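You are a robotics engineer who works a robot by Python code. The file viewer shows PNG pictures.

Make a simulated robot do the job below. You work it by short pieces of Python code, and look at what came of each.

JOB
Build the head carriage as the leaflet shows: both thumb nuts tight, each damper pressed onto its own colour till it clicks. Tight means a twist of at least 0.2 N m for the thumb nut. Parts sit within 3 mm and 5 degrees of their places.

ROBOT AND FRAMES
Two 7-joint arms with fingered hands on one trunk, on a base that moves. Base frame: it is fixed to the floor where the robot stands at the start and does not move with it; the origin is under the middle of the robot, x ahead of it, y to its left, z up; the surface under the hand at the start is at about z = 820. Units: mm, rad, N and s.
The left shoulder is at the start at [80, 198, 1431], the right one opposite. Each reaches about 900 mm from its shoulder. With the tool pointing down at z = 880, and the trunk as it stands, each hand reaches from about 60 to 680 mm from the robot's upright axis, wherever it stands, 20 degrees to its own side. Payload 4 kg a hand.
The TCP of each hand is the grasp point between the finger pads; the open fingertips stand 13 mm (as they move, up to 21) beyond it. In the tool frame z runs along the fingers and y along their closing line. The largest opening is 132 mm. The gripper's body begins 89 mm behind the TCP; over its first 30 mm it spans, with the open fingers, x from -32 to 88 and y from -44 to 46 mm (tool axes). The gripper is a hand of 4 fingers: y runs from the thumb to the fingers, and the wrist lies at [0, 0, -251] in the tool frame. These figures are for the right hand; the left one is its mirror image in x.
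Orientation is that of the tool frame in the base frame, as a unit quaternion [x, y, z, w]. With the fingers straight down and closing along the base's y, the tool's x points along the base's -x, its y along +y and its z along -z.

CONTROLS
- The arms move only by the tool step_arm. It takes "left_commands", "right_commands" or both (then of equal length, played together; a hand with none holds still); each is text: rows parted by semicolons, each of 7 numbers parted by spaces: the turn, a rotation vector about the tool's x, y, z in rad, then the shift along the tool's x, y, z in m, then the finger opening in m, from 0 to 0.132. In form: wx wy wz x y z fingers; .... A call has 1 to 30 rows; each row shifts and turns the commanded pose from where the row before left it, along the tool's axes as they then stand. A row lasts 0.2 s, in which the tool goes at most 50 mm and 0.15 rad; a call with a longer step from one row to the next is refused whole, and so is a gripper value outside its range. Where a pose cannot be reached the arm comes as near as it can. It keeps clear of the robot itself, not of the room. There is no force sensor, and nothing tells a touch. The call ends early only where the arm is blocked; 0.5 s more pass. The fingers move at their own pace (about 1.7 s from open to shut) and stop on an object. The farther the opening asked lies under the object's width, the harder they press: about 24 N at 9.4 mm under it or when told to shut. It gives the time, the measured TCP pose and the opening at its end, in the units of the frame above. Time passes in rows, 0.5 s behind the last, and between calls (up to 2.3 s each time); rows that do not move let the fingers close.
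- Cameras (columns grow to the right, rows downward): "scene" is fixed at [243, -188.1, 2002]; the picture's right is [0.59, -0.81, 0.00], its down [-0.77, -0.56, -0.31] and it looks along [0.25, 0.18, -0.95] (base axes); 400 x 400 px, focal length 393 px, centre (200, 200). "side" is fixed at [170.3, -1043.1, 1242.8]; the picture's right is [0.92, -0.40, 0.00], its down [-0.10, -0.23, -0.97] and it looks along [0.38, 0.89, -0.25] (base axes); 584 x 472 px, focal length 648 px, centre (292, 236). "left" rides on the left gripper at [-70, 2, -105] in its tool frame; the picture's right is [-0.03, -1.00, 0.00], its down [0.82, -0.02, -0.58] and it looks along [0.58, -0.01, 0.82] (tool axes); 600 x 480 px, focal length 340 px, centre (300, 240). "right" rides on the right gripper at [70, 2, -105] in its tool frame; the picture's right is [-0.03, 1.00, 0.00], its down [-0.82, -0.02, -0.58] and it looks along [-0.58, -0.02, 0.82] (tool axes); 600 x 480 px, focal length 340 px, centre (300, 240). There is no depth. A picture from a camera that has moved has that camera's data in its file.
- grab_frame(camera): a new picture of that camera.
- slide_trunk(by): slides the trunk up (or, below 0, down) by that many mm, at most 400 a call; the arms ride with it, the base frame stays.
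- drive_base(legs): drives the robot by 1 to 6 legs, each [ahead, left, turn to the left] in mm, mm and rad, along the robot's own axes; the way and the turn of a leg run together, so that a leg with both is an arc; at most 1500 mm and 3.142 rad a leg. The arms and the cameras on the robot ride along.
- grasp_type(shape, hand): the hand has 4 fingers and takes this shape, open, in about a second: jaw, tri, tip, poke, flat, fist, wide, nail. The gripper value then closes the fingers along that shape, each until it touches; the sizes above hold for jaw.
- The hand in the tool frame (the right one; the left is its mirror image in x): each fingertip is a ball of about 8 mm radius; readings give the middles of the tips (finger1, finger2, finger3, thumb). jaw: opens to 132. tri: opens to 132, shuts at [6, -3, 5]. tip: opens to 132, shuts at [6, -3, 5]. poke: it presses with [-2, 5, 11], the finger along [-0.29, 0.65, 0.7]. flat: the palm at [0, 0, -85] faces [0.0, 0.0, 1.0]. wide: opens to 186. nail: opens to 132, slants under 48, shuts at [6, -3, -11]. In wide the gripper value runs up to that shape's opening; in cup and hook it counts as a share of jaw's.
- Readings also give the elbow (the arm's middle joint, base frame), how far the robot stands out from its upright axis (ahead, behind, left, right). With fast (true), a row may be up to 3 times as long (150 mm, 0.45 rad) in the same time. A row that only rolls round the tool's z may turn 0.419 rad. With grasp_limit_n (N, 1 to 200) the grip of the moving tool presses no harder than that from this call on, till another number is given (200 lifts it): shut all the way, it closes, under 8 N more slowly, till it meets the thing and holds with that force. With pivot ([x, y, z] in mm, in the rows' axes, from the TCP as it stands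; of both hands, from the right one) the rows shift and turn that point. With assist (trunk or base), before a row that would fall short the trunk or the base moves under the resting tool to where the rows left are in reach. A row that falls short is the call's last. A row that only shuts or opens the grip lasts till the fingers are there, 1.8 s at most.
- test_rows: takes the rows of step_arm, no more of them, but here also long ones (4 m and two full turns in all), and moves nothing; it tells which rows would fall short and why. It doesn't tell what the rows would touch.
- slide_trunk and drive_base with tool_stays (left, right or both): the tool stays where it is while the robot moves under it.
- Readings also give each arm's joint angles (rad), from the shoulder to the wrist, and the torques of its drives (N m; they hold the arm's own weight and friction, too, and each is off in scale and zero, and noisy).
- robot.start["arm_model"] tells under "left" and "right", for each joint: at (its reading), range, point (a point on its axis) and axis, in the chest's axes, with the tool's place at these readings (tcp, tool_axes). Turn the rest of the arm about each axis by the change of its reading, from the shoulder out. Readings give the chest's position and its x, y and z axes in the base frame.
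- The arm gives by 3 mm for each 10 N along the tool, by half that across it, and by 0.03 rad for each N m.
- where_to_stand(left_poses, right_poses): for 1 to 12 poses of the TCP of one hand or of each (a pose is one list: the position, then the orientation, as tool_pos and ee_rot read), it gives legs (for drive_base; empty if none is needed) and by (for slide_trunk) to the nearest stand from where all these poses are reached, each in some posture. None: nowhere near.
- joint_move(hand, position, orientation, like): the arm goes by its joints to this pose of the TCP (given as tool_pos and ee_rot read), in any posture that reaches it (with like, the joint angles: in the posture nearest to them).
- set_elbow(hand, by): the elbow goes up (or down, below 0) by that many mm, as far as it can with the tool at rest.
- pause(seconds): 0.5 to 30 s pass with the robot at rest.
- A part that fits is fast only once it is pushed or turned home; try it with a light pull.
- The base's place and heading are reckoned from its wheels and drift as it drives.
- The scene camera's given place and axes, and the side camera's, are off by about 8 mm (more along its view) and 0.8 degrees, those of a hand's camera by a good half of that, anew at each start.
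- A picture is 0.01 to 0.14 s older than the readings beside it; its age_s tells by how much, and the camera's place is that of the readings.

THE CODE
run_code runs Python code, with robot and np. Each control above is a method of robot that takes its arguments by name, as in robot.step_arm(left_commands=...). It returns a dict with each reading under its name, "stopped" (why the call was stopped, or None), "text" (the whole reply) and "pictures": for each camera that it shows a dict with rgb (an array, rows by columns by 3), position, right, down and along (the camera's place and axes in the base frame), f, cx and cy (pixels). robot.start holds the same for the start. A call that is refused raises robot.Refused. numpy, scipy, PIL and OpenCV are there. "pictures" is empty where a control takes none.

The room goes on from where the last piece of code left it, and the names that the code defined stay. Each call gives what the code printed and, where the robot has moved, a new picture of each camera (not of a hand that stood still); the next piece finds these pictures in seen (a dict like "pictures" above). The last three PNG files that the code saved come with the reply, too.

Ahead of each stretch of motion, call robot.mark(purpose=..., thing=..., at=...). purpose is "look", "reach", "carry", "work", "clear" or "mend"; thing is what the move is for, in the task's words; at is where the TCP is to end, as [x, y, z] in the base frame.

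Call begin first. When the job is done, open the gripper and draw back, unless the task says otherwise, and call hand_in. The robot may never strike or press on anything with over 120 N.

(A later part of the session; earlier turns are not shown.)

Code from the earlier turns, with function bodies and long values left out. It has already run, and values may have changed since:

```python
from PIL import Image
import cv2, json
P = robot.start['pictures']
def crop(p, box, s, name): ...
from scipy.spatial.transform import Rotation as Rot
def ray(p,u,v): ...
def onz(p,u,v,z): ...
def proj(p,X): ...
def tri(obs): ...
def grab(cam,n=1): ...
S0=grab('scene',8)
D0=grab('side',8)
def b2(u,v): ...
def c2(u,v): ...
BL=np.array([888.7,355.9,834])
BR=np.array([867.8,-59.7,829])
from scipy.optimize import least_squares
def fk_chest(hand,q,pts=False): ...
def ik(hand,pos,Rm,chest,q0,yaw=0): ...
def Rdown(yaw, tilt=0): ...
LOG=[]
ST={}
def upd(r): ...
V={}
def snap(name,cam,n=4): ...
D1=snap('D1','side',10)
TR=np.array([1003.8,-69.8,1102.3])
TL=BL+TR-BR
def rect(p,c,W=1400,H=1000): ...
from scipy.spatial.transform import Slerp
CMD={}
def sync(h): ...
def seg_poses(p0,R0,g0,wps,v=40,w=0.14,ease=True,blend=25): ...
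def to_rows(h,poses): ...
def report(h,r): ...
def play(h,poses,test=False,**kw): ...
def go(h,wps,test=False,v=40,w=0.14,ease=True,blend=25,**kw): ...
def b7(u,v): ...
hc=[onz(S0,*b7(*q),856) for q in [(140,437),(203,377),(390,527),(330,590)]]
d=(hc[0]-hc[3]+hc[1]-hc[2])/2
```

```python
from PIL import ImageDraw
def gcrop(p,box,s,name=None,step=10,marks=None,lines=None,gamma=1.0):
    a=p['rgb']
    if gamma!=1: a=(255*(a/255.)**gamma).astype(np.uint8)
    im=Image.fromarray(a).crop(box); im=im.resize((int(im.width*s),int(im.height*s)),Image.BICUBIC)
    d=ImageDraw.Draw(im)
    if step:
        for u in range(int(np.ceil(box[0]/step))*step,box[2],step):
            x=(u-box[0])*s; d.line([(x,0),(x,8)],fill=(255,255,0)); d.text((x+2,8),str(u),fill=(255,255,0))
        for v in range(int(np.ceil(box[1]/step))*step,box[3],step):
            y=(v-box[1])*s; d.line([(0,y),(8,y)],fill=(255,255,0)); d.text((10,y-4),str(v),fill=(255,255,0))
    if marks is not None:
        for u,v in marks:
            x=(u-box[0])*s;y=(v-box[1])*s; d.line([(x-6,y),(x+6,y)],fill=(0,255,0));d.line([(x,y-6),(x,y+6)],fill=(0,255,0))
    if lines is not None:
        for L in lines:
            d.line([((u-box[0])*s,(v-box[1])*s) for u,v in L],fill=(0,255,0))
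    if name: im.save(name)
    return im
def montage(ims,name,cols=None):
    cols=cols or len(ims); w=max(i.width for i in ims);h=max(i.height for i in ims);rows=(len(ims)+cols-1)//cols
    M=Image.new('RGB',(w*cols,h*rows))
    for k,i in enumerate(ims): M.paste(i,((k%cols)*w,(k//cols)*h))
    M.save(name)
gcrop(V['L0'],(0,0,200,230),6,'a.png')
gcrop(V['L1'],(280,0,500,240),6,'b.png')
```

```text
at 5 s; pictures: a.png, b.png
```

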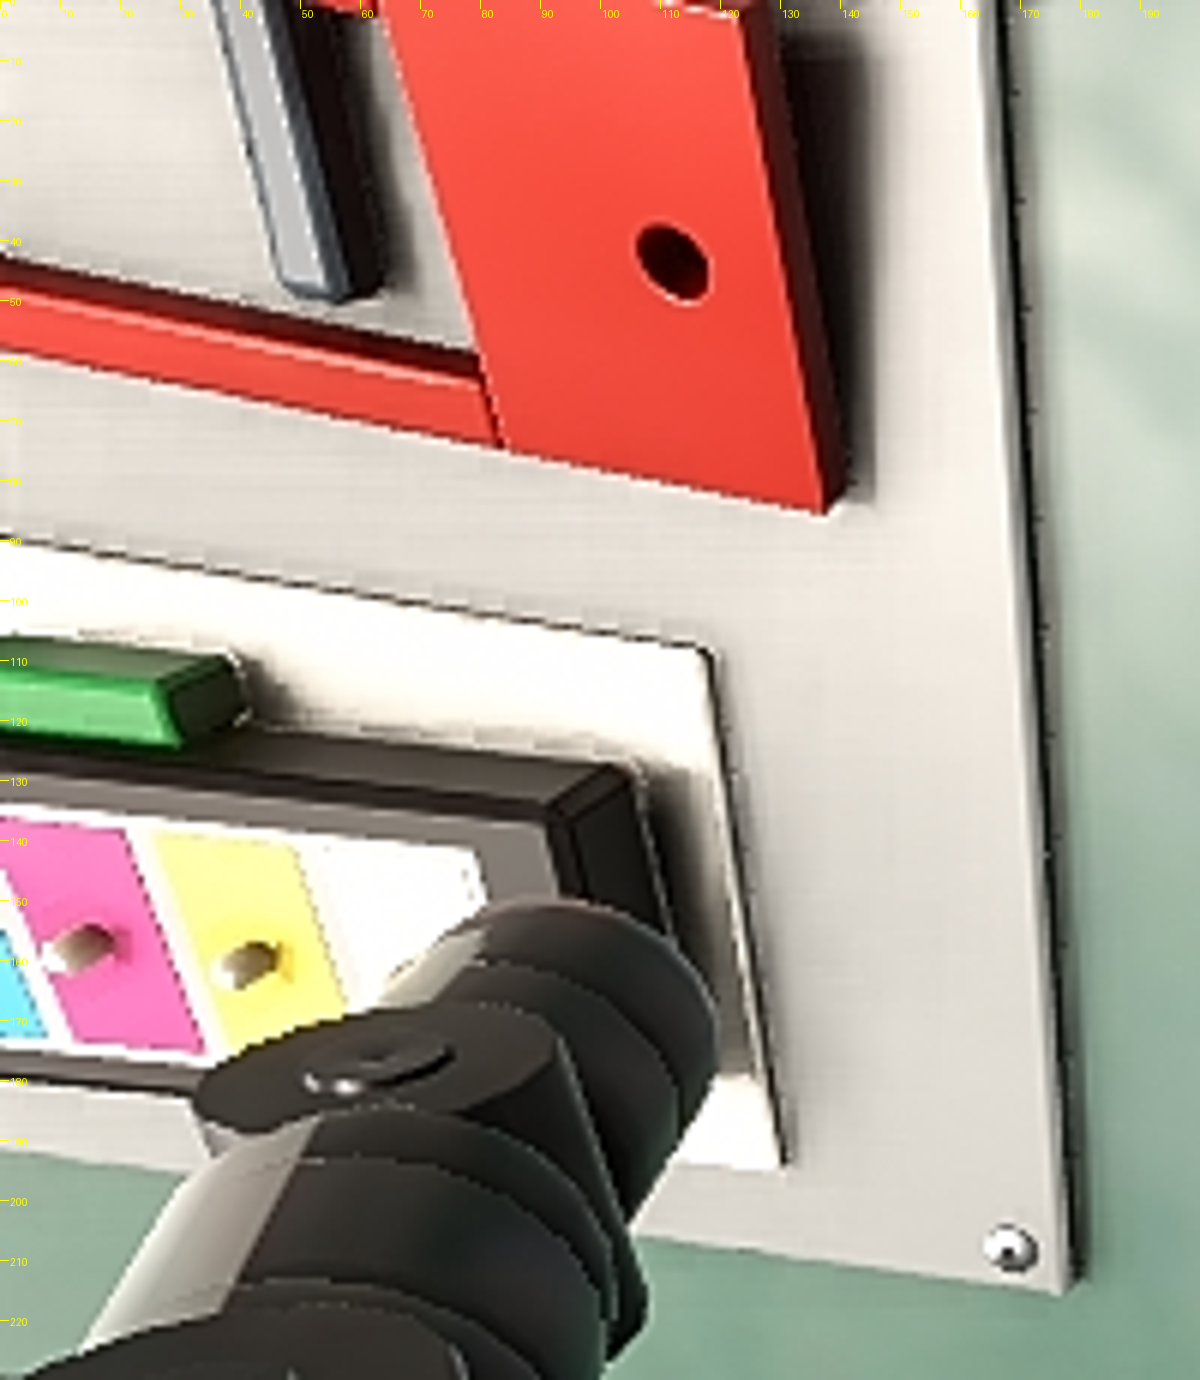

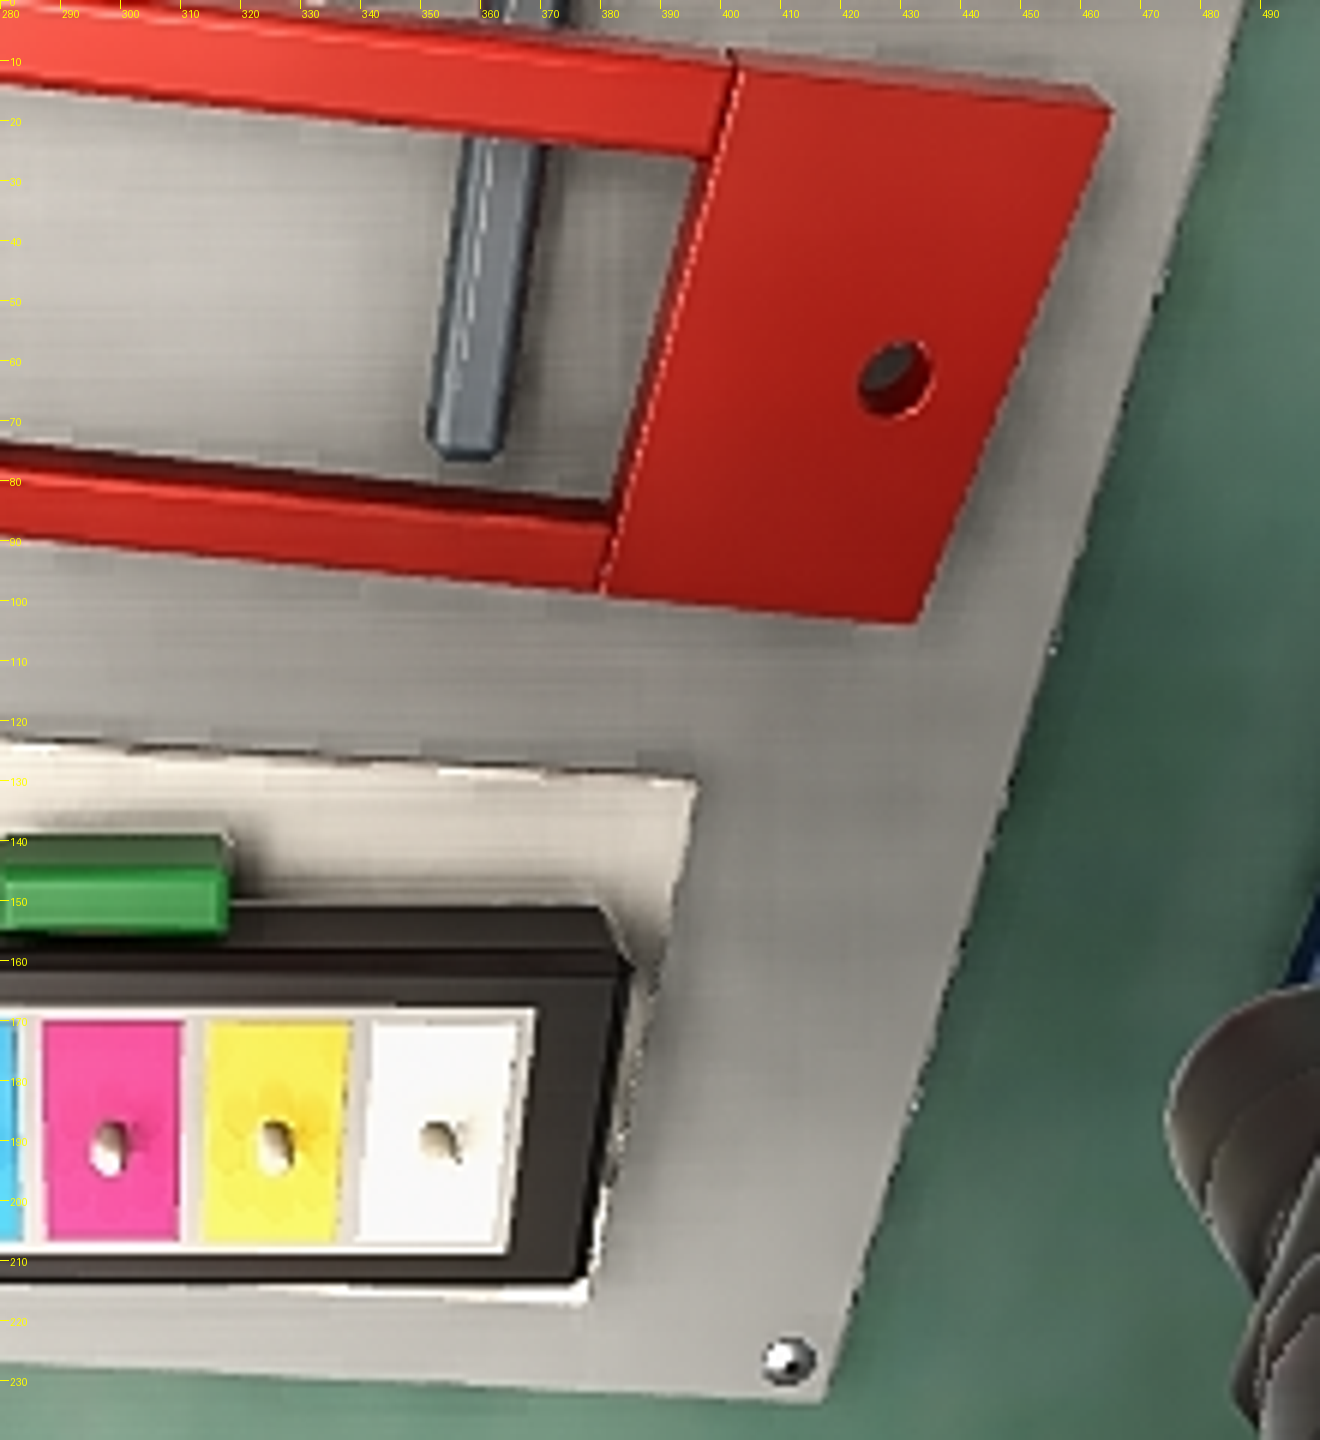

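```python
OBS={}
def add(name,view,u,v): OBS.setdefault(name,{})[view]=(u,v)
def addz(view,box,s,d):
    for k,(x,y) in d.items(): add(k,view,box[0]+x/s,box[1]+y/s)
addz('L0',(0,0),6,{'cl_holeR':(673,262),'cl_FR':(825,516),'cl_FRi':(503,450),'padBR':(706,650),'padFR':(781,1168),'trL_screwFR':(1010,1248),'trL_FR':(1060,1295),
 'h_magBR':(124,830),'h_magFR':(206,1053),'h_lblBR':(474,851),'h_tabBR':(157,683),'h_yelBR':(296,843),'h_topBR':(540,822)})
addz('L1',(280,0),6,{'cl_holeR':(896,379),'cl_FR':(916,624),'cl_FRi':(603,596),'padBR':(696,779),'padFR':(586,1303),'trL_screwFR':(789,1361),'trL_FR':(823,1400),
 'h_magBR':(184,1021),'h_magFR':(179,1241),'h_lblBR':(535,1009),'h_tabBR':(222,872),'h_yelBR':(351,1021),'h_topBR':(614,977)})
for k,o in OBS.items(): print(k,*tri([(V[a],*b) for a,b in o.items()]))
```

```text
cl_holeR [683.47 266.91 832.75] [array([0.3, 2.1]), array([ 0.3, -2.2])]
cl_FR [656.6  259.21 827.16] [array([0.1, 1.8]), array([ 0.3, -1.8])]
cl_FRi [662.74 295.51 827.18] [array([0.3, 2.2]), array([ 0.2, -2.2])]
padBR [638.65 281.42 820.62] [array([0.1, 1.9]), array([ 0.2, -1.9])]
padFR [564.39 291.24 821.63] [array([-0.1,  1.7]), array([ 0.1, -1.8])]
trL_screwFR [550.89 260.45 820.3 ] [array([-0.1,  1.5]), array([ 0.1, -1.5])]
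trL_FR [542.76 254.41 819.88] [array([-0.1,  1.1]), array([ 0.1, -1.1])]
h_magBR [622.07 346.59 844.82] [array([0.1, 1.8]), array([ 0. , -1.8])]
h_magFR [592.48 349.   845.32] [array([-0.1,  1.9]), array([ 0.1, -1.9])]
h_lblBR [620.39 304.62 844.8 ] [array([0.1, 1.9]), array([ 0.1, -1.9])]
h_tabBR [637.38 340.94 836.9 ] [array([0.2, 2.1]), array([ 0.1, -2.1])]
h_yelBR [620.56 326.55 844.39] [array([0.1, 2.1]), array([ 0.1, -2.1])]
h_topBR [623.94 295.4  844.69] [array([0.1, 2.3]), array([ 0.2, -2.3])]
at 5 s; pictures: none, as the robot has not moved
```

```python
def a35(u,v): return (100+u/3.5,v/3.5)
hc=np.array([onz(V['L1'],*a35(*q),843.5) for q in [(394,562),(1000,562),(975,748),(417,748)]])
print(hc,hc.mean(0)); d=(hc[0]-hc[1]+hc[3]-hc[2])/2; print(np.linalg.norm(d),np.arctan2(-d[0],d[1]), np.linalg.norm(hc[0]-hc[3]))
def tool_T(p): return p['tcp'],Rot.from_quat(p['quat']).as_matrix()
def sphere_outline(p,C,r,n=40):
    o=np.array(p['position']);d=C-o;L=np.linalg.norm(d);d/=L
    a=np.cross(d,[0.3,0.5,0.8]);a/=np.linalg.norm(a);b=np.cross(d,a)
    t=np.linspace(0,2*np.pi,n)[:,None]; rr=r*np.sqrt(1-(r/L)**2)
    return proj(p,C-d*r*r/L+rr*(np.cos(t)*a+np.sin(t)*b))
p=V['L1'];T,R=tool_T(p)
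Ls=[sphere_outline(p,T+R@t,8) for t in p['tips']]
montage([gcrop(p,(20,130,170,310),4.5,lines=Ls,gamma=0.5),gcrop(p,(430,130,580,310),4.5,lines=Ls,gamma=0.5)],'a.png')
p=V['R0'];T,R=tool_T(p)
Ls=[sphere_outline(p,T+R@t,8) for t in p['tips']]
montage([gcrop(p,(20,130,170,310),4.5,lines=Ls,gamma=0.5),gcrop(p,(430,130,580,310),4.5,lines=Ls,gamma=0.5)],'b.png')
for k in('L0','L1','R0'):
    p=V[k];T,R=tool_T(p); print(k,R.T@(p['position']-T),(R.T@p['right']).round(4).tolist(),(R.T@p['down']).round(4).tolist(),(R.T@p['along']).round(4).tolist())
```

```text
[[632.91 416.01 843.5 ]
 [623.25 292.83 843.5 ]
 [579.38 295.5  843.5 ]
 [589.25 420.7  843.5 ]] [606.2  356.26 843.5 ]
124.57480331904551 -0.07847053860839859 43.91225476729999
L0 [ -69.47    1.15 -105.12] [-0.0264, -0.9996, -0.0017] [0.8179, -0.0206, -0.5749] [0.5748, -0.0165, 0.8181]
L1 [ -69.05    1.09 -103.08] [-0.0246, -0.9997, 0.0016] [0.8154, -0.021, -0.5786] [0.5784, -0.013, 0.8156]
R0 [  69.52    1.67 -103.72] [-0.0249, 0.9997, -0.0003] [-0.8151, -0.0204, -0.5788] [-0.5787, -0.0141, 0.8154]
at 5 s; pictures: a.png, b.png
```

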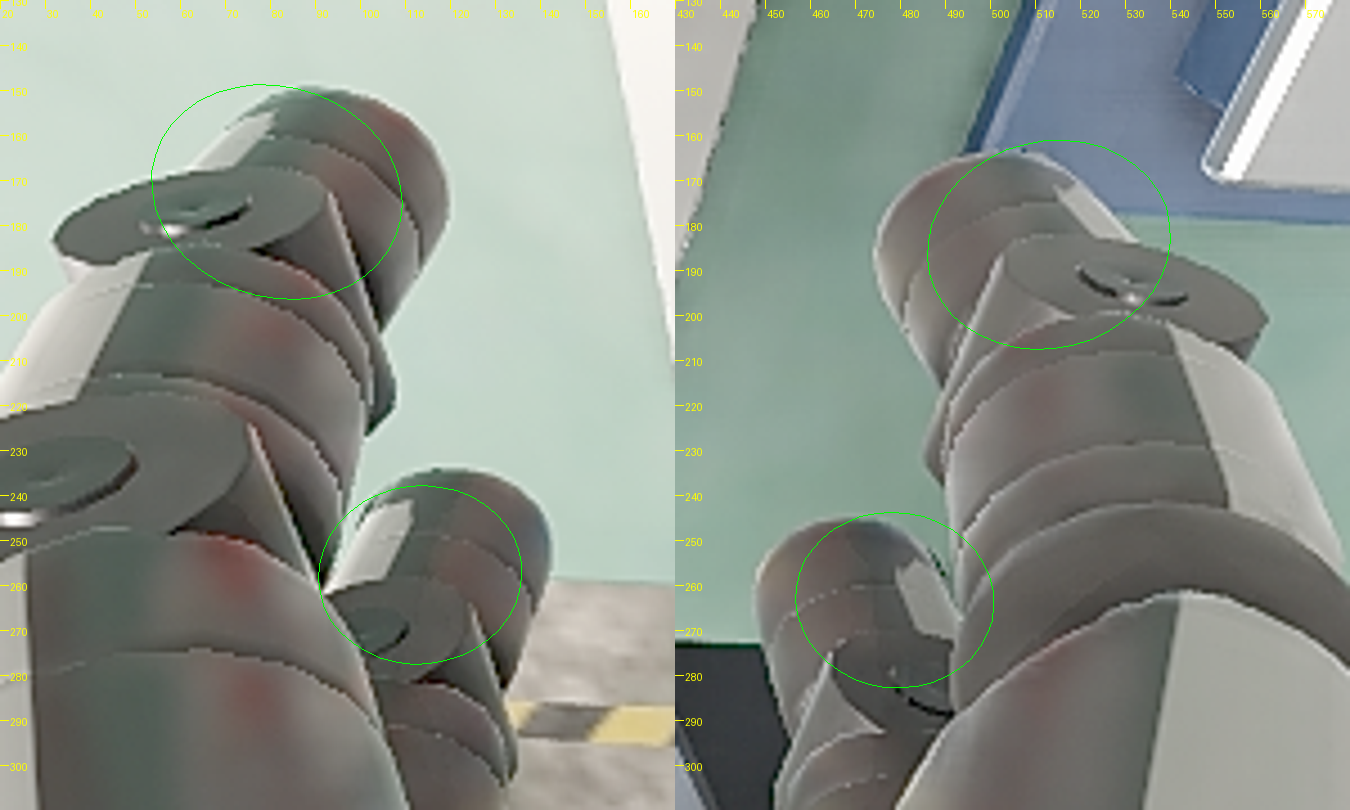

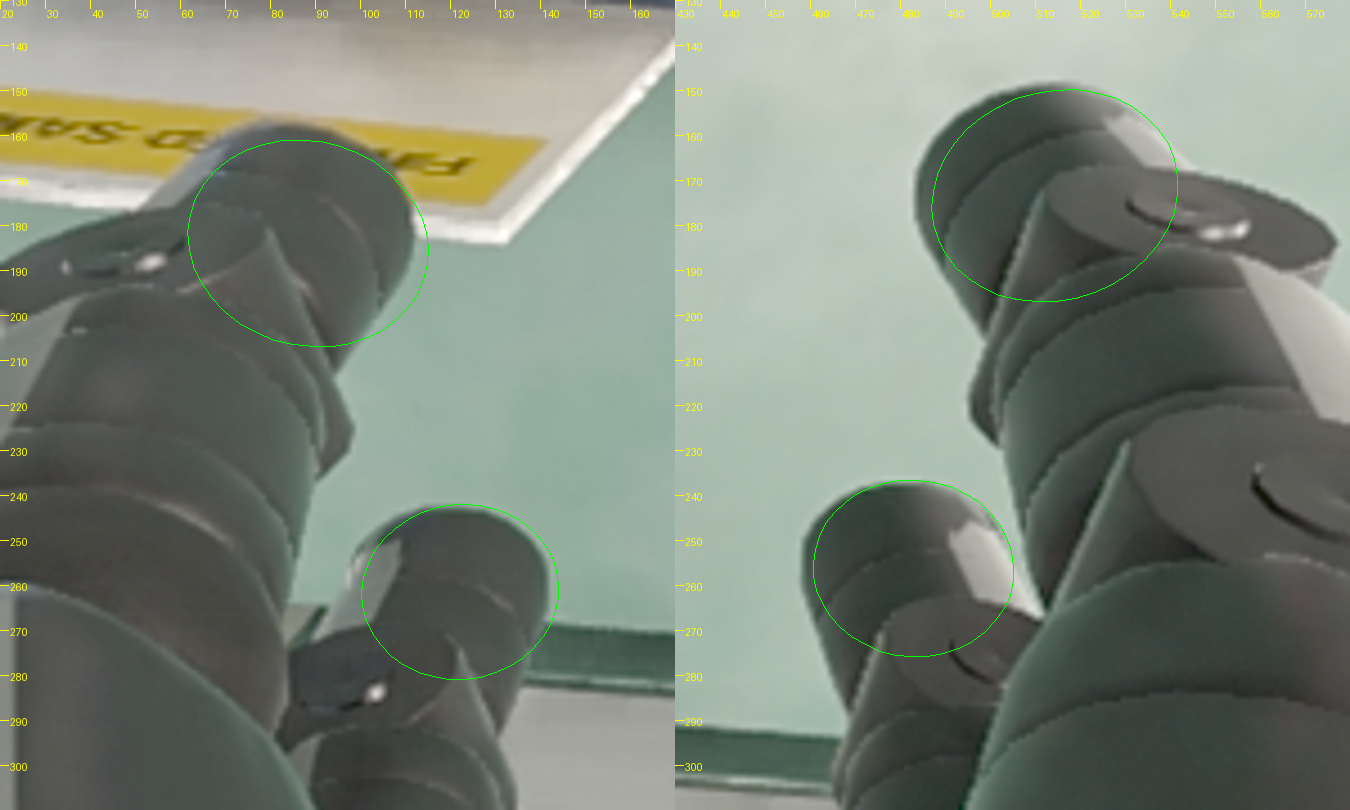

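```python
r=robot.grab_frame(camera='left'); print(r['text']); print(r.keys())
print({k:(np.array(v).tolist()) for k,v in r['pictures']['left'].items() if k!='rgb'})
print({k:(np.array(v).tolist()) for k,v in V['L1'].items() if k!='rgb'})
print({k:(np.array(v).tolist()) for k,v in seen['left'].items() if k!='rgb'} if 'left' in seen else seen.keys())
print(LOG[-1]['text'])
for k,h in(('left','left'),('right','right')):
    p=P[k];T=np.array(robot.start[h+'_tool_pos']);R=Rot.from_quat(robot.start[h+'_ee_rot']).as_matrix(); print(k,R.T@(p['position']-T),(R.T@p['right']).round(4).tolist(),(R.T@p['down']).round(4).tolist(),(R.T@p['along']).round(4).tolist())
```

```text
taken
dict_keys(['stopped', 'text', 'taken', 'pictures'])
{'position': [720.5, 347.2, 1074.7], 'right': [-0.0773, -0.997, 0.0022], 'down': [-0.8166, 0.0646, 0.5736], 'along': [-0.572, 0.0425, -0.8191], 'f': 339.9, 'cx': 300.0, 'cy': 240.0, 'age_s': 0.046}
{'position': [720.5, 347.2, 1074.7], 'right': [-0.0773, -0.997, 0.0022], 'down': [-0.8166, 0.0646, 0.5736], 'along': [-0.572, 0.0425, -0.8191], 'f': 339.9, 'cx': 300.0, 'cy': 240.0, 'age_s': 0.046, 'tcp': [652.3, 352.7, 971.2], 'quat': [0.051, 0.999, -0.002, 0.003], 'hand': 'left', 'q': [0.368, -0.609, 1.157, 1.318, 2.262, 2.367, -2.925], 'tips': [[-18.6, 74.5, 5.0], [18.1, 74.3, 4.7], [17.8, -74.2, 5.5], [-17.9, -74.2, 5.2]]}
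{'position': [720.5, 347.2, 1074.7], 'right': [-0.0773, -0.997, 0.0022], 'down': [-0.8166, 0.0646, 0.5736], 'along': [-0.572, 0.0425, -0.8191], 'f': 339.9, 'cx': 300.0, 'cy': 240.0, 'age_s': 0.046}
clock: 5.3
left_tool_pos: [652.3, 352.7, 971.2]
left_ee_rot: [0.051, 0.999, -0.002, 0.003]
left_gripper_width: 132.0
left_shape: jaw
left_fingertips: [[-18.6, 74.5, 5.0], [18.1, 74.3, 4.7], [17.8, -74.2, 5.5], [-17.9, -74.2, 5.2]]
left_joint angles: [0.368, -0.609, 1.157, 1.318, 2.262, 2.367, -2.925]
left_joint torques: [0.32, 6.07, 10.89, 7.04, 0.1, -0.03, 0.08]
left_elbow: [367.7, 245.4, 1169.8]
right_tool_pos: [744.1, -629.1, 1083.9]
right_ee_rot: [0.001, 1.0, 0.001, -0.001]
right_gripper_width: 131.8
right_shape: jaw
right_fingertips: [[18.3, 74.3, 5.4], [-17.9, 73.9, 5.4], [-17.1, -73.6, 5.6], [17.9, -74.0, 5.6]]
right_joint angles: [0.869, 1.162, -0.213, 0.876, 2.299, 2.304, -0.141]
right_joint torques: [0.22, 25.04, 19.05, 7.08, 0.09, 0.16, -0.13]
right_elbow: [548.5, -394.4, 1295.6]
left joints allow a turn about the tool's z of: [0.175, -6.283]
trunk travel left (down, up): [-840.0, 0.0]
robot x, y, heading: [261.2, 44.3, -0.003]
stands out: [536.0, 275.0, 397.0, 752.0]
chest position: [269.0, 39.4, 1430.2]
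chest axes: [[1.0, -0.0025, -0.0019], [0.0025, 1.0, 0.0014], [0.0019, -0.0014, 1.0]]
left [ -69.6     2.36 -105.5 ] [-0.0251, -0.9998, 0.0002] [0.816, -0.0207, -0.5775] [0.5773, -0.0143, 0.8164]
right [  69.22    3.37 -104.76] [-0.0231, 0.9997, 0.002] [-0.816, -0.0177, -0.5778] [-0.5776, -0.0149, 0.8162]
at 5 s; pictures: none, as the robot has not moved
```

```python
from scipy.ndimage import map_coordinates, gaussian_filter
def orth(M):
    U,_,Vt=np.linalg.svd(M);return U@Vt
def mount(sgn):
    al=np.array([-sgn*0.5766,-0.015,0.8169]);al/=np.linalg.norm(al)
    rt=np.cross([0,0,-1.],al);rt/=np.linalg.norm(rt)
    if rt[1]*sgn<0: rt=-rt
    dn=np.cross(al,rt)
    return np.array([sgn*69.8,1.9,-105.0]),np.c_[rt,dn,al]
MT={'right':mount(1),'left':mount(-1)}
print(MT)
def camR(p): return orth(np.c_[p['right'],p['down'],p['along']])
def toolpose(p):
    t,Rm=MT[p['hand']];R=camR(p)@Rm.T
    return np.array(p['position'])-R@t,R
CAL={'left':np.zeros(6),'right':np.zeros(6),'scene':np.zeros(6),'side':np.zeros(6)}
def cor(p,c=None,dv=None):
    cam=p.get('hand',p.get('cam'))
    c=CAL[cam] if c is None else c
    R=camR(p);o=np.array(p['position'],float)+R@c[:3];R=R@Rot.from_rotvec(c[3:]/1000).as_matrix()
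    if dv is None: dv=p.get('dv')
    if dv is not None:
        o=o+dv[:3];R=Rot.from_rotvec(dv[3:]/1000).as_matrix()@R
    q=dict(p);q.update(position=o,right=R[:,0],down=R[:,1],along=R[:,2]);return q
def camtool(h,c=None):
    c=CAL[h] if c is None else c
    t,R=MT[h];o=t+R@c[:3];R=R@Rot.from_rotvec(c[3:]/1000).as_matrix()
    return dict(position=o,right=R[:,0],down=R[:,1],along=R[:,2],f=339.9,cx=300.,cy=240.)
S0['cam']='scene';D0['cam']='side';D1['cam']='side';V['S0']=S0;V['D0']=D0
def samp(img,pts): 
    return np.stack([map_coordinates(img[...,k],[pts[...,1]-0.5,pts[...,0]-0.5],order=1,mode='nearest') for k in range(img.shape[2])],-1)
def edge_search(img,p0,nrm,rng=4,pol=0):
    t=np.arange(-rng-1,rng+1.01,0.25);pr=samp(img,p0[None]+t[:,None]*nrm[None])
    g=pr[4:]-pr[:-4];t=t[2:-2]
    m=np.linalg.norm(g,axis=1) if pol==0 else np.maximum(0,pol*g.sum(1)/np.sqrt(3))
    i=np.argmax(m);w=np.where((abs(t-t[i])<=1.0),np.maximum(m-0.5*m[i],0),0)
    if w.sum()<=0: return p0,0
    return p0+nrm*(w@t/w.sum()),m[i]
def tip_edges(p,cs,arcs):
    img=p['rgb'].astype(float);out=[]
    for (cu,cv,r),(a0,a1) in zip(cs,arcs):
        E=[]
        for a in np.radians(np.linspace(a0,a1,20)):
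            n=np.array([np.cos(a),-np.sin(a)]);e,m=edge_search(img,np.array([cu,cv])+r*n,n,5,pol=1)
            if m>25:E.append(e)
        out.append(np.array(E))
    return out
TE=[]
csL=[(93,174,25),(121,255,21),(499,188,25),(469,265,21)];arcs=[(-5,110),(-5,120),(70,185),(60,185)]
tipsL=np.array([[-18,74,5.2],[18,74,5.2],[-18,-74,5.2],[18,-74,5.2]])
for k in('L0','L1'):
    for E,t in zip(tip_edges(V[k],csL,arcs),tipsL): TE.append(('left',t,E))
csR=[(87,182,25),(120,262,21),(509,173,25),(479,257,21)]
tipsR=np.array([[18,-74,5.2],[-18,-74,5.2],[18,74,5.2],[-18,74,5.2]])
for pp in(V['R0'],P['right']):
    for E,t in zip(tip_edges(pp,csR,arcs),tipsR): TE.append(('right',t,E))
def tipres(h,c,rad=8.0,dz=0):
    ct=camtool(h,c);res=[]
    for hh,t,E in TE:
        if hh!=h or len(E)==0: continue
        d=ct['along']+(E[:,:1]-300)/339.9*ct['right']+(E[:,1:]-240)/339.9*ct['down'];d/=np.linalg.norm(d,axis=1)[:,None]
        w=t+[0,0,dz]-ct['position'];res.append(np.linalg.norm(w-(d@w)[:,None]*d,axis=1)-rad)
    return np.concatenate(res)
for h in('left','right'):
    s=least_squares(lambda x:np.r_[tipres(h,x[:6],x[6])/0.3,x[:3]/3,x[3:6]/5,(x[6]-8)/1],np.r_[np.zeros(6),8],loss='soft_l1')
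    print(h,s.x,np.std(tipres(h,s.x[:6],s.x[6])),camtool(h,s.x[:6])['position']); CAL[h]=s.x[:6]
    print(tipres(h,s.x[:6],s.x[6])[:80].round(1))
for k,o in OBS.items(): print(k,*tri([(cor(V[a]),*b) for a,b in o.items()]))
```

```text
{'right': (array([  69.8,    1.9, -105. ]), array([[-0.03, -0.82, -0.58],
       [ 1.  , -0.02, -0.01],
       [ 0.  , -0.58,  0.82]])), 'left': (array([ -69.8,    1.9, -105. ]), array([[-0.03,  0.82,  0.58],
       [-1.  , -0.02, -0.01],
       [-0.  , -0.58,  0.82]]))}
left [  2.16   2.14  -3.89  13.71  -5.86 -10.37   8.21] 0.5059901031074591 [ -70.35   -0.24 -109.42]
[-0.2 -0.4 -0.2 -0.2 -0.2 -0.1 -0.2 -0.2 -0.  -0.2  2.1 -0.1 -0.2 -0.2 -0.1 -0.1 -0.2 -0.2 -0.2 -0.1  0.1  0.1  0.1  0.   0.2  0.3  0.2  0.   0.   0.   0.
 -0.  -0.2 -0.3 -0.1 -0.1  0.1 -0.1 -0.2 -0.2 -0.1  0.1  0.1  0.2  0.   0.1  0.2  2.3  1.5  0.7  2.8  2.6  2.1  2.5 -0.1 -0.1  0.1 -0.  -0.1 -0.1 -0.1 -0.
 -0.1 -0.2 -0.3 -0.1 -0.3 -0.1  0.   0.   0.1  0.1  0.2  0.3  0.2  0.2  0.2  0.1  0.   0.1]
right [ 1.69  2.64  1.47 18.39 -4.61 -6.35  8.39] 0.26535601858264113 [  66.75    3.51 -105.33]
[-0.5 -0.3 -0.4 -0.2 -0.1 -0.1 -0.   1.9  0.8  0.3  0.1 -0.   0.   0.1  0.1  0.   0.2 -0.  -0.1 -0.3  0.1  0.1  0.2  0.3  0.3  0.2  0.2  0.1  0.1  0.1  0.
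  0.  -0.2 -0.3 -0.3 -0.3 -0.2 -0.2 -0.2 -0.1  0.2  0.2  0.1  0.1  0.1 -0.   0.1  0.1  0.   0.   0.1  0.1  0.   0.1  0.  -0.  -0.  -0.1 -0.3 -0.3 -0.1 -0.2
 -0.2 -0.3 -0.3 -0.2 -0.2 -0.2 -0.1 -0.1  0.   0.   0.1  0.2  0.2  0.2  0.2  0.1 -0.   0. ]
cl_holeR [687.42 267.56 837.91] [array([0.2, 1.1]), array([ 0.2, -1.2])]
cl_FR [660.74 259.78 831.78] [array([0.1, 0.7]), array([ 0.1, -0.7])]
cl_FRi [666.75 295.93 832.64] [array([0.2, 1.1]), array([ 0.1, -1.1])]
padBR [642.88 281.85 825.44] [array([0.1, 0.8]), array([ 0.1, -0.9])]
padFR [568.8  291.16 825.42] [array([-0. ,  0.6]), array([ 0. , -0.6])]
trL_screwFR [555.39 260.42 823.35] [array([-0. ,  0.4]), array([ 0. , -0.4])]
trL_FR [547.29 254.36 822.73] [array([ 0., -0.]), array([-0.,  0.])]
h_magBR [625.91 346.2  850.53] [array([0. , 0.5]), array([ 0. , -0.6])]
h_magFR [596.42 348.44 850.51] [array([-0. ,  0.6]), array([ 0. , -0.6])]
h_lblBR [624.3  304.57 849.65] [array([0. , 0.7]), array([ 0. , -0.7])]
h_tabBR [641.26 340.75 842.83] [array([0.1, 1. ]), array([ 0., -1.])]
h_yelBR [624.44 326.34 849.67] [array([0. , 0.9]), array([ 0. , -0.9])]
h_topBR [627.85 295.44 849.41] [array([0., 1.]), array([ 0.1, -1.1])]
at 5 s; pictures: none, as the robot has not moved
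```

```python
def true_pose(h):
    p=dict(robot.grab_frame(camera=h)['pictures'][h]);p['hand']=h
    return toolpose(p)
def yaw_of(R): 
    y=R[:,1];return np.arctan2(-y[0],y[1])
def show_pose(h):
    T,R=true_pose(h);print(h,'true',T,'err',T-CMD[h][0],'rot err mrad',1000*Rot.from_matrix(R@CMD[h][1].T).as_rotvec(),'yaw %.4f'%yaw_of(R));return T,R
for k in('L0','L1'): print(toolpose(V[k]))
show_pose('left')
go('left',[([611,355.5,883],Rdown(-0.078),132)])
show_pose('left')
snap('L2','left',6)
gcrop(V['L2'],(40,60,560,330),2.7,'a.png',step=20)
```

```text
(array([642.1 , 141.16, 986.66]), array([[-1.,  0., -0.],
       [ 0.,  1.,  0.],
       [ 0.,  0., -1.]]))
(array([651.27, 352.25, 969.43]), array([[-0.99,  0.1 ,  0.  ],
       [ 0.1 ,  0.99, -0.  ],
       [-0.  , -0.  , -1.  ]]))
left true [651.27 352.25 969.43] err [-3.73  0.25 -0.57] rot err mrad [-2.51 -3.72 -3.38] yaw -0.1034
left t 6.5 pos [609.  357.1 882.8] err [-2.   1.6 -0.2] roterr(mrad) [-2.2 -5.9 -0. ] grip 132.0 stopped None
   q [0.433, -0.635, 0.897, 1.396, 2.466, 2.032, -2.756] tau [0.06, 4.31, 9.46, 7.3, 0.03, -0.08, 0.13] chest z 1430.3
left true [608.4  356.89 880.58] err [-2.6   1.39 -2.42] rot err mrad [-0.02 -3.17 -0.61] yaw -0.0786
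at 7 s; pictures: scene, left, side, a.png
```

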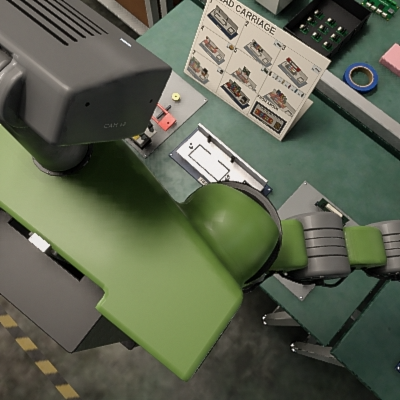

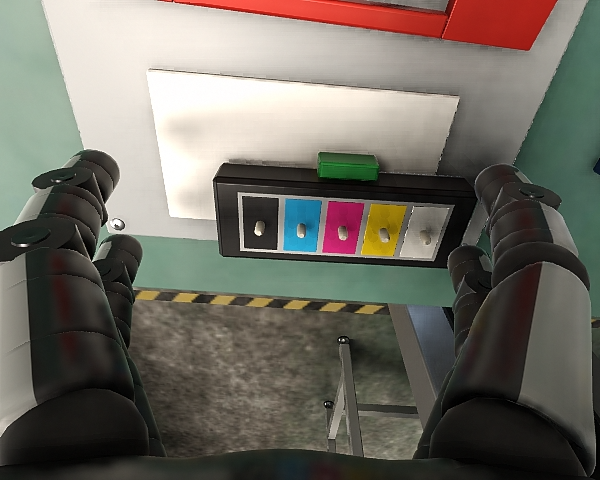

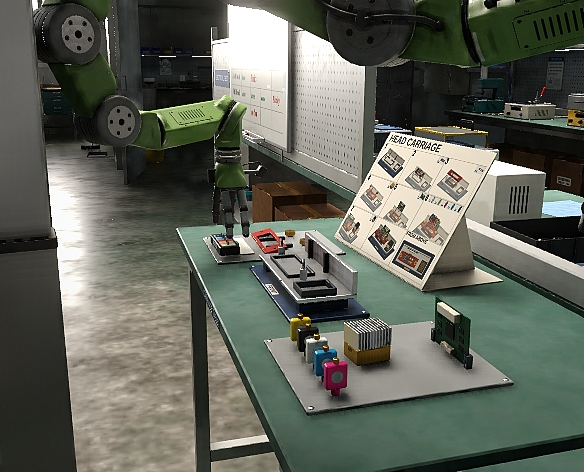

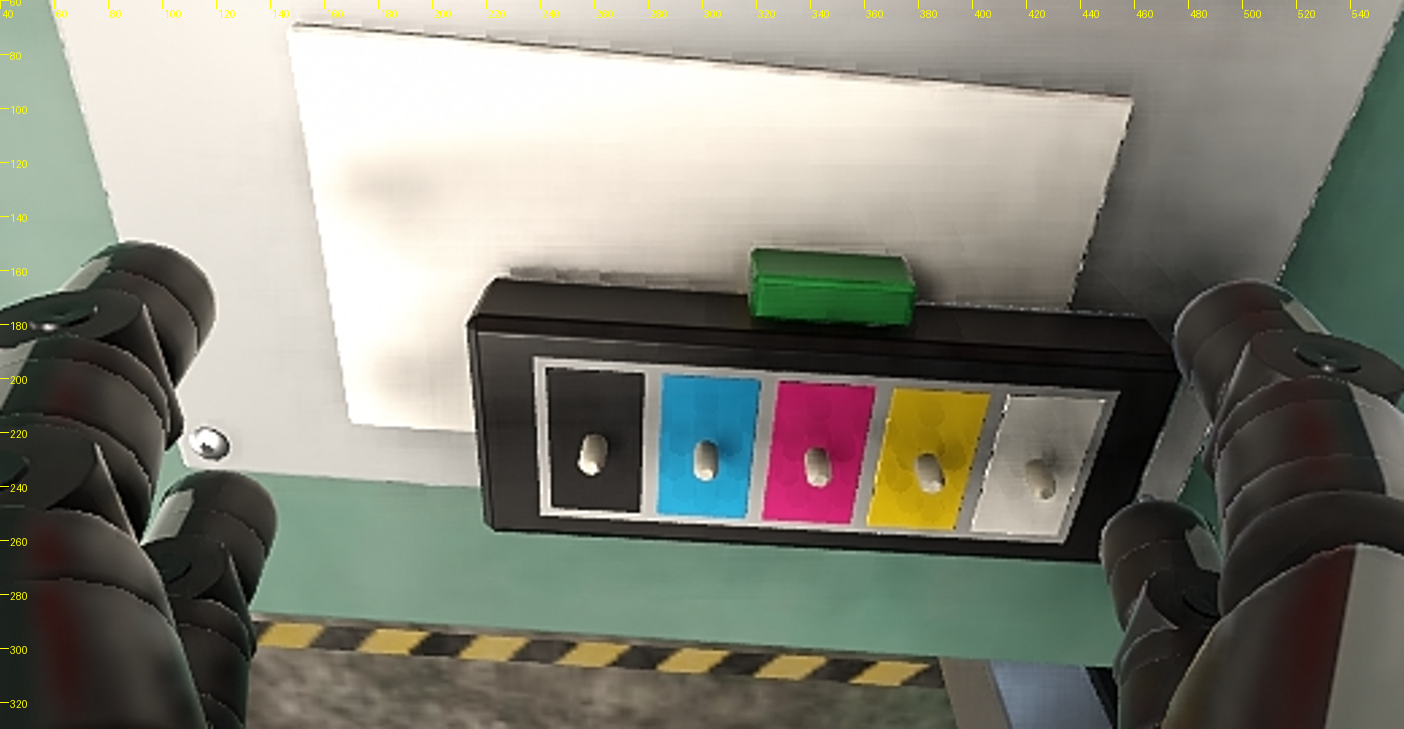

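```python
D2=snap('D2','side',6);D2['cam']='side'
montage([gcrop(D0,(190,190,300,275),8),gcrop(D2,(190,190,300,275),8)],'a.png',1)
def z27(u,v): return (40+u/2.7,60+v/2.7)
p=cor(V['L2'])
for z in (845,850):
    hc=np.array([onz(p,*z27(*q),z) for q in [(535,356),(1120,391),(1064,543),(540,515)]]);print(hc,hc.mean(0),np.linalg.norm(hc[0]-hc[1]))
    hc=np.array([onz(cor(V['L1']),*a35(*q),z) for q in [(448,585),(942,589),(925,731),(466,729)]]);print(hc,hc.mean(0),np.linalg.norm(hc[0]-hc[1]))
addz('L2',(40,60),2.7,{'padBR':(1132,99),'padBL':(291,27),'trL_screwFL':(209,443)})
addz('L1',(100,0),3.5,{'padBL':(373,415),'trL_screwFL':(276,753)})
for k in('padBR','padBL','trL_screwFL'): print(k,*tri([(cor(V[a]),*b) for a,b in OBS[k].items()]))
print(LOG[-1]['text'])
```

```text
[[608.11 385.28 845.  ]
 [596.89 282.13 845.  ]
 [562.87 286.11 845.  ]
 [573.84 389.46 845.  ]] [585.43 335.74 845.  ] 103.76533356003803
[[629.65 406.19 845.  ]
 [621.72 303.77 845.  ]
 [588.23 306.15 845.  ]
 [595.66 408.67 845.  ]] [608.82 356.2  845.  ] 102.72687713967089
[[610.52 384.11 850.  ]
 [599.69 284.5  850.  ]
 [566.84 288.35 850.  ]
 [577.44 388.14 850.  ]] [588.62 336.27 850.  ] 100.19256163743272
[[631.6  404.88 850.  ]
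 [623.84 304.65 850.  ]
 [591.06 306.98 850.  ]
 [598.34 407.31 850.  ]] [611.21 355.96 850.  ] 100.53300507334555
padBR [642.41 282.   825.01] [array([0.3, 1.3]), array([-0.3, -0.4]), array([ 0.7, -1.6])]
padBL [659.61 420.15 825.74] [array([ 0.8, -1.2]), array([-0.5,  0.7])]
trL_screwFL [581.73 461.89 825.79] [array([-0.1, -0.3]), array([0.1, 0.2])]
clock: 6.5
left_tool_pos: [609.0, 357.1, 882.8]
left_ee_rot: [0.039, 0.999, -0.001, 0.003]
left_gripper_width: 132.0
left_shape: jaw
left_fingertips: [[-18.6, 74.5, 5.0], [18.1, 74.3, 4.7], [17.8, -74.2, 5.5], [-17.9, -74.2, 5.2]]
left_joint angles: [0.433, -0.635, 0.897, 1.396, 2.466, 2.032, -2.756]
left_joint torques: [0.06, 4.31, 9.46, 7.3, 0.03, -0.08, 0.13]
left_elbow: [327.4, 229.8, 1140.7]
right_tool_pos: [744.2, -629.1, 1083.9]
right_ee_rot: [0.001, 1.0, 0.001, -0.001]
right_gripper_width: 131.8
right_shape: jaw
right_fingertips: [[18.3, 74.3, 5.4], [-17.9, 73.9, 5.4], [-17.1, -73.6, 5.6], [17.9, -74.0, 5.6]]
right_joint angles: [0.867, 1.162, -0.213, 0.874, 2.3, 2.302, -0.14]
right_joint torques: [-0.6, 24.79, 18.91, 6.43, 0.1, 0.12, -0.14]
right_elbow: [548.5, -394.4, 1295.6]
left joints allow a turn about the tool's z of: [0.175, -5.76]
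trunk travel left (down, up): [-840.0, 0.0]
robot x, y, heading: [261.2, 44.3, -0.003]
stands out: [536.0, 275.0, 401.0, 752.0]
chest position: [268.8, 39.3, 1430.3]
chest axes: [[1.0, -0.0026, -0.0017], [0.0026, 1.0, 0.0014], [0.0017, -0.0014, 1.0]]
at 7 s; pictures: a.png
```

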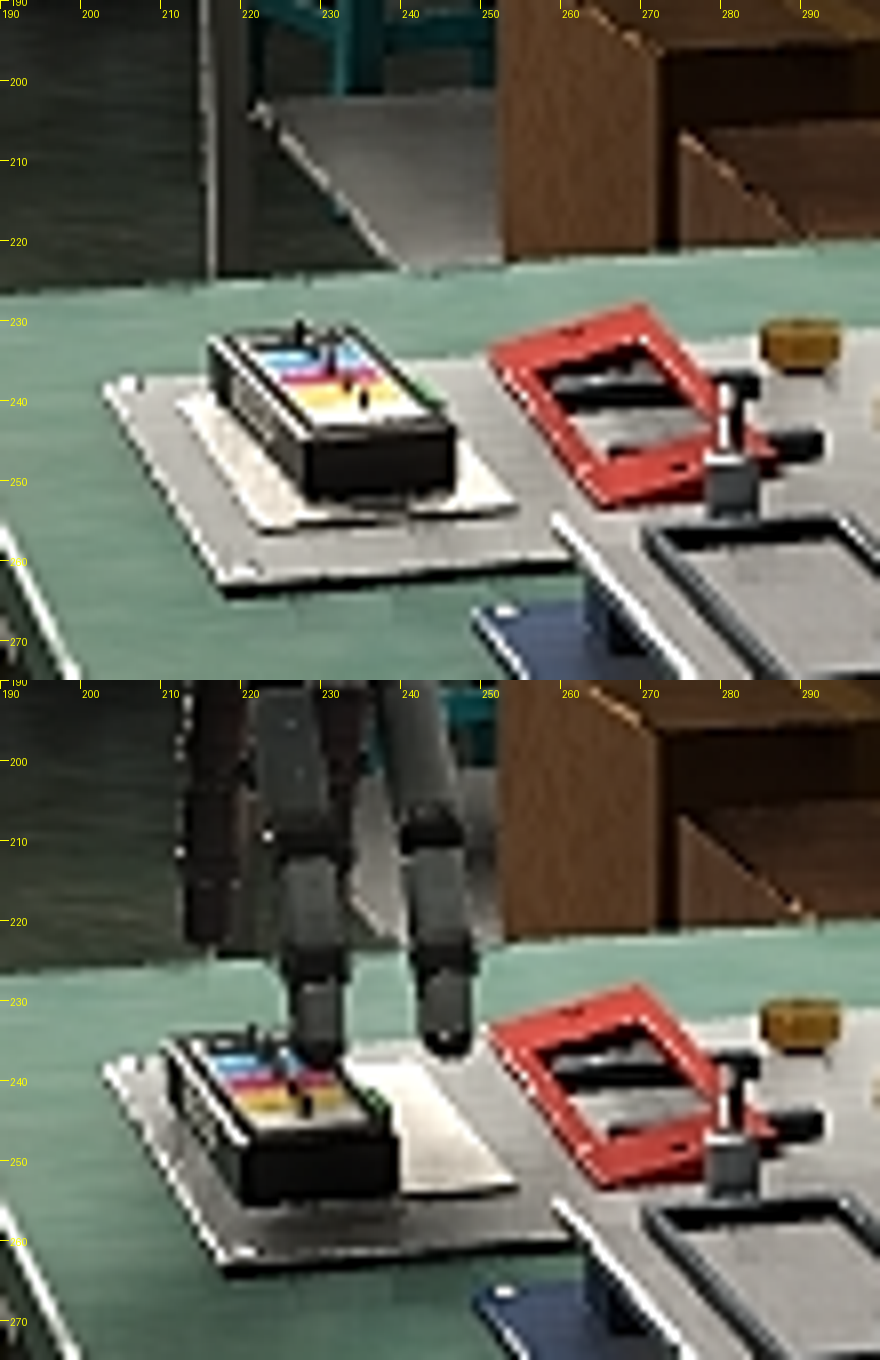

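```python
def resync(h):
    T,R=true_pose(h);CMD[h][0]=T;CMD[h][1]=R
resync('left')
robot.mark(purpose='reach',thing='print head',at=[588.3,336.2,847.5])
go('left',[([588.3,336.2,869],Rdown(-0.107),132)])
show_pose('left')
snap('L3','left',6)
gcrop(V['L3'],(40,60,560,330),2.7,'a.png',step=20)
```

```text
left t 7.3 pos [588.5 334.5 872.9] err [ 0.2 -1.7  3.9] roterr(mrad) [ 5.8 -4.3  5. ] grip 132.0 stopped None
   q [0.387, -0.71, 0.869, 1.463, 2.492, 1.976, -2.707] tau [0.47, 3.86, 8.73, 6.78, 0.11, 0.06, 0.02] chest z 1430.4
left true [587.45 334.78 871.74] err [-0.85 -1.42  2.74] rot err mrad [ 3.89 -2.6   4.23] yaw -0.1028
at 7 s; pictures: scene, left, side, a.png
```

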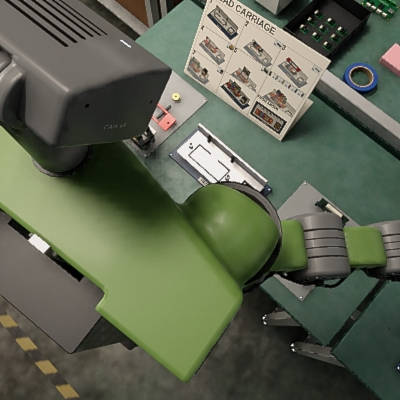

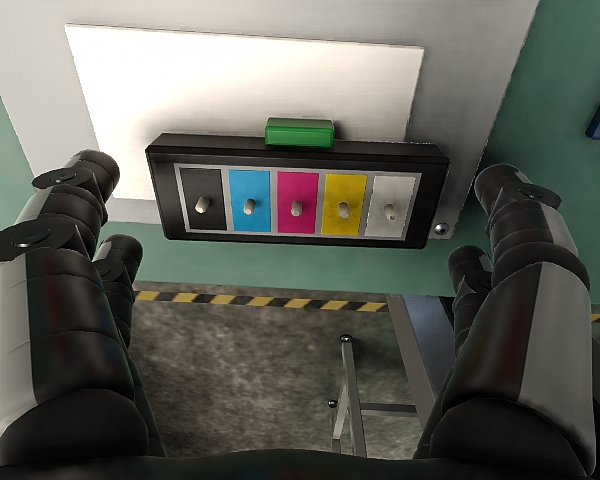

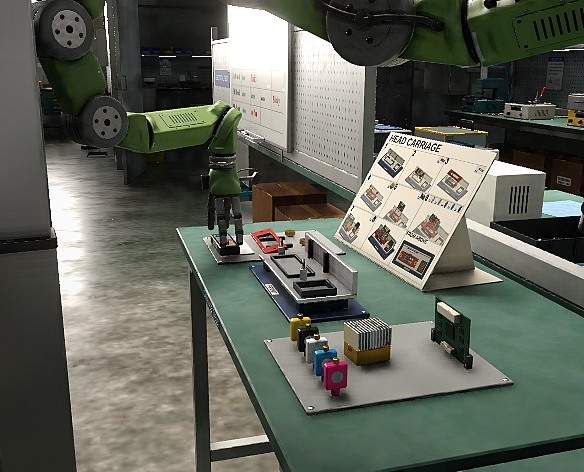

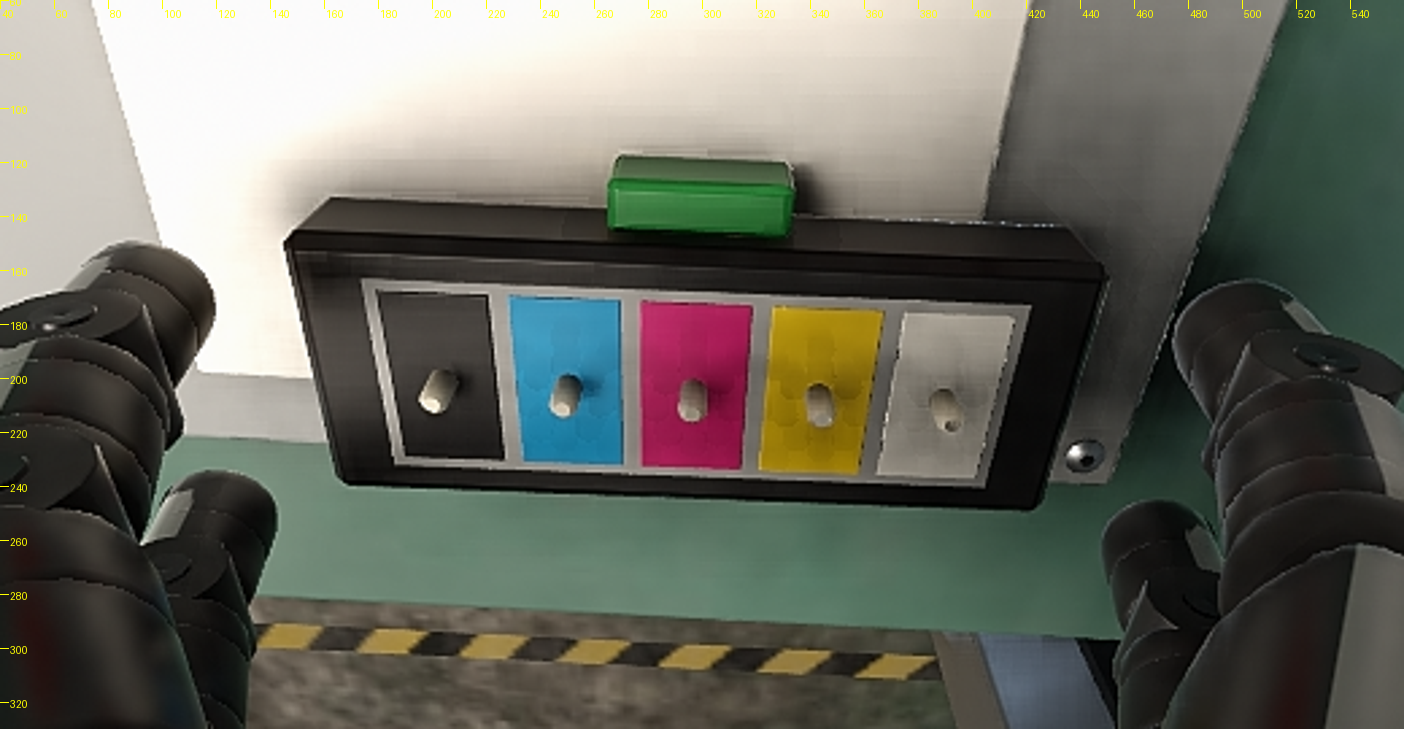

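```python
def fit_line(p,a,b,rng=2,pol=0,trim=0.12,n=30,minm=12):
    img=p['rgb'].astype(float);a=np.array(a,float);b=np.array(b,float);d=(b-a)/np.linalg.norm(b-a);nr=np.array([-d[1],d[0]])
    E=[]
    for t in np.linspace(trim,1-trim,n):
        e,m=edge_search(img,a+(b-a)*t,nr,rng,pol)
        if m>minm:E.append(e)
    E=np.array(E);s=(E-a)@d;y=(E-a)@nr
    r=least_squares(lambda x:(x[0]+x[1]*s-y)/0.2,[np.median(y),0],loss='cauchy').x
    return a+nr*r[0],d+nr*r[1]
def isect(l1,l2):
    t=np.linalg.solve(np.c_[l1[1],-l2[1]],l2[0]-l1[0]);return l1[0]+t[0]*l1[1]
def quad(p,c,rng=1.5,**kw):
    L=[fit_line(p,c[i],c[(i+1)%4],rng,**kw) for i in range(4)]
    return np.array([isect(L[i-1],L[i]) for i in range(4)])
qq={'L1':[a35(*q) for q in [(448,585),(942,589),(925,731),(466,729)]],'L2':[z27(*q) for q in [(535,356),(1120,391),(1064,543),(540,515)]],'L3':[z27(*q) for q in [(361,279),(1031,305),(986,487),(394,464)]]}
for k,c in qq.items():
    c2_=quad(V[k],c,1.0);print(k,(c2_-c).round(1).tolist())
    for n,uv in zip(['BL','BR','FR','FL'],c2_): add(('h_lbl' if k=='L1' else 'h2_lbl')+n,k,*uv)
mq={'L2':[z27(*q) for q in [(779,380),(875,387),(850,524),(761,519)]],'L3':[z27(*q) for q in [(640,300),(753,305),(742,469),(642,466)]]}
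for k,c in mq.items():
    c2_=quad(V[k],c,1.0);print(k,(c2_-c).round(1).tolist())
    for n,uv in zip(['BL','BR','FR','FL'],c2_): add('h2_mag'+n,k,*uv)
addz('L3',(40,60),2.7,{'trL_screwFR':(1085,456),'trL_FR':(1108,484)})
montage([gcrop(V['L3'],(50,10,90,50),10),gcrop(V['L3'],(400,25,440,65),10),gcrop(V['L2'],(425,20,465,60),10),gcrop(V['L2'],(510,30,550,70),10),
 gcrop(V['L2'],(130,50,170,90),10),gcrop(V['L2'],(440,75,480,115),10),gcrop(V['L1'],(185,100,225,140),10),gcrop(V['L1'],(160,195,200,235),10)],'a.png',4)
```

```text
L1 [[-0.1, 0.5], [0.4, -0.3], [-0.0, 0.2], [-0.2, 0.6]]
L2 [[-0.7, 0.4], [-0.2, 0.0], [0.2, 0.3], [0.4, 0.0]]
L3 [[-0.3, 0.1], [0.3, -0.1], [-0.5, 0.3], [0.3, 0.3]]
L2 [[0.2, -0.1], [0.7, 0.0], [0.0, 0.3], [0.3, 0.3]]
L3 [[-0.3, 0.3], [0.0, 0.2], [-0.3, 0.3], [0.2, -0.0]]
at 7 s; pictures: a.png
```

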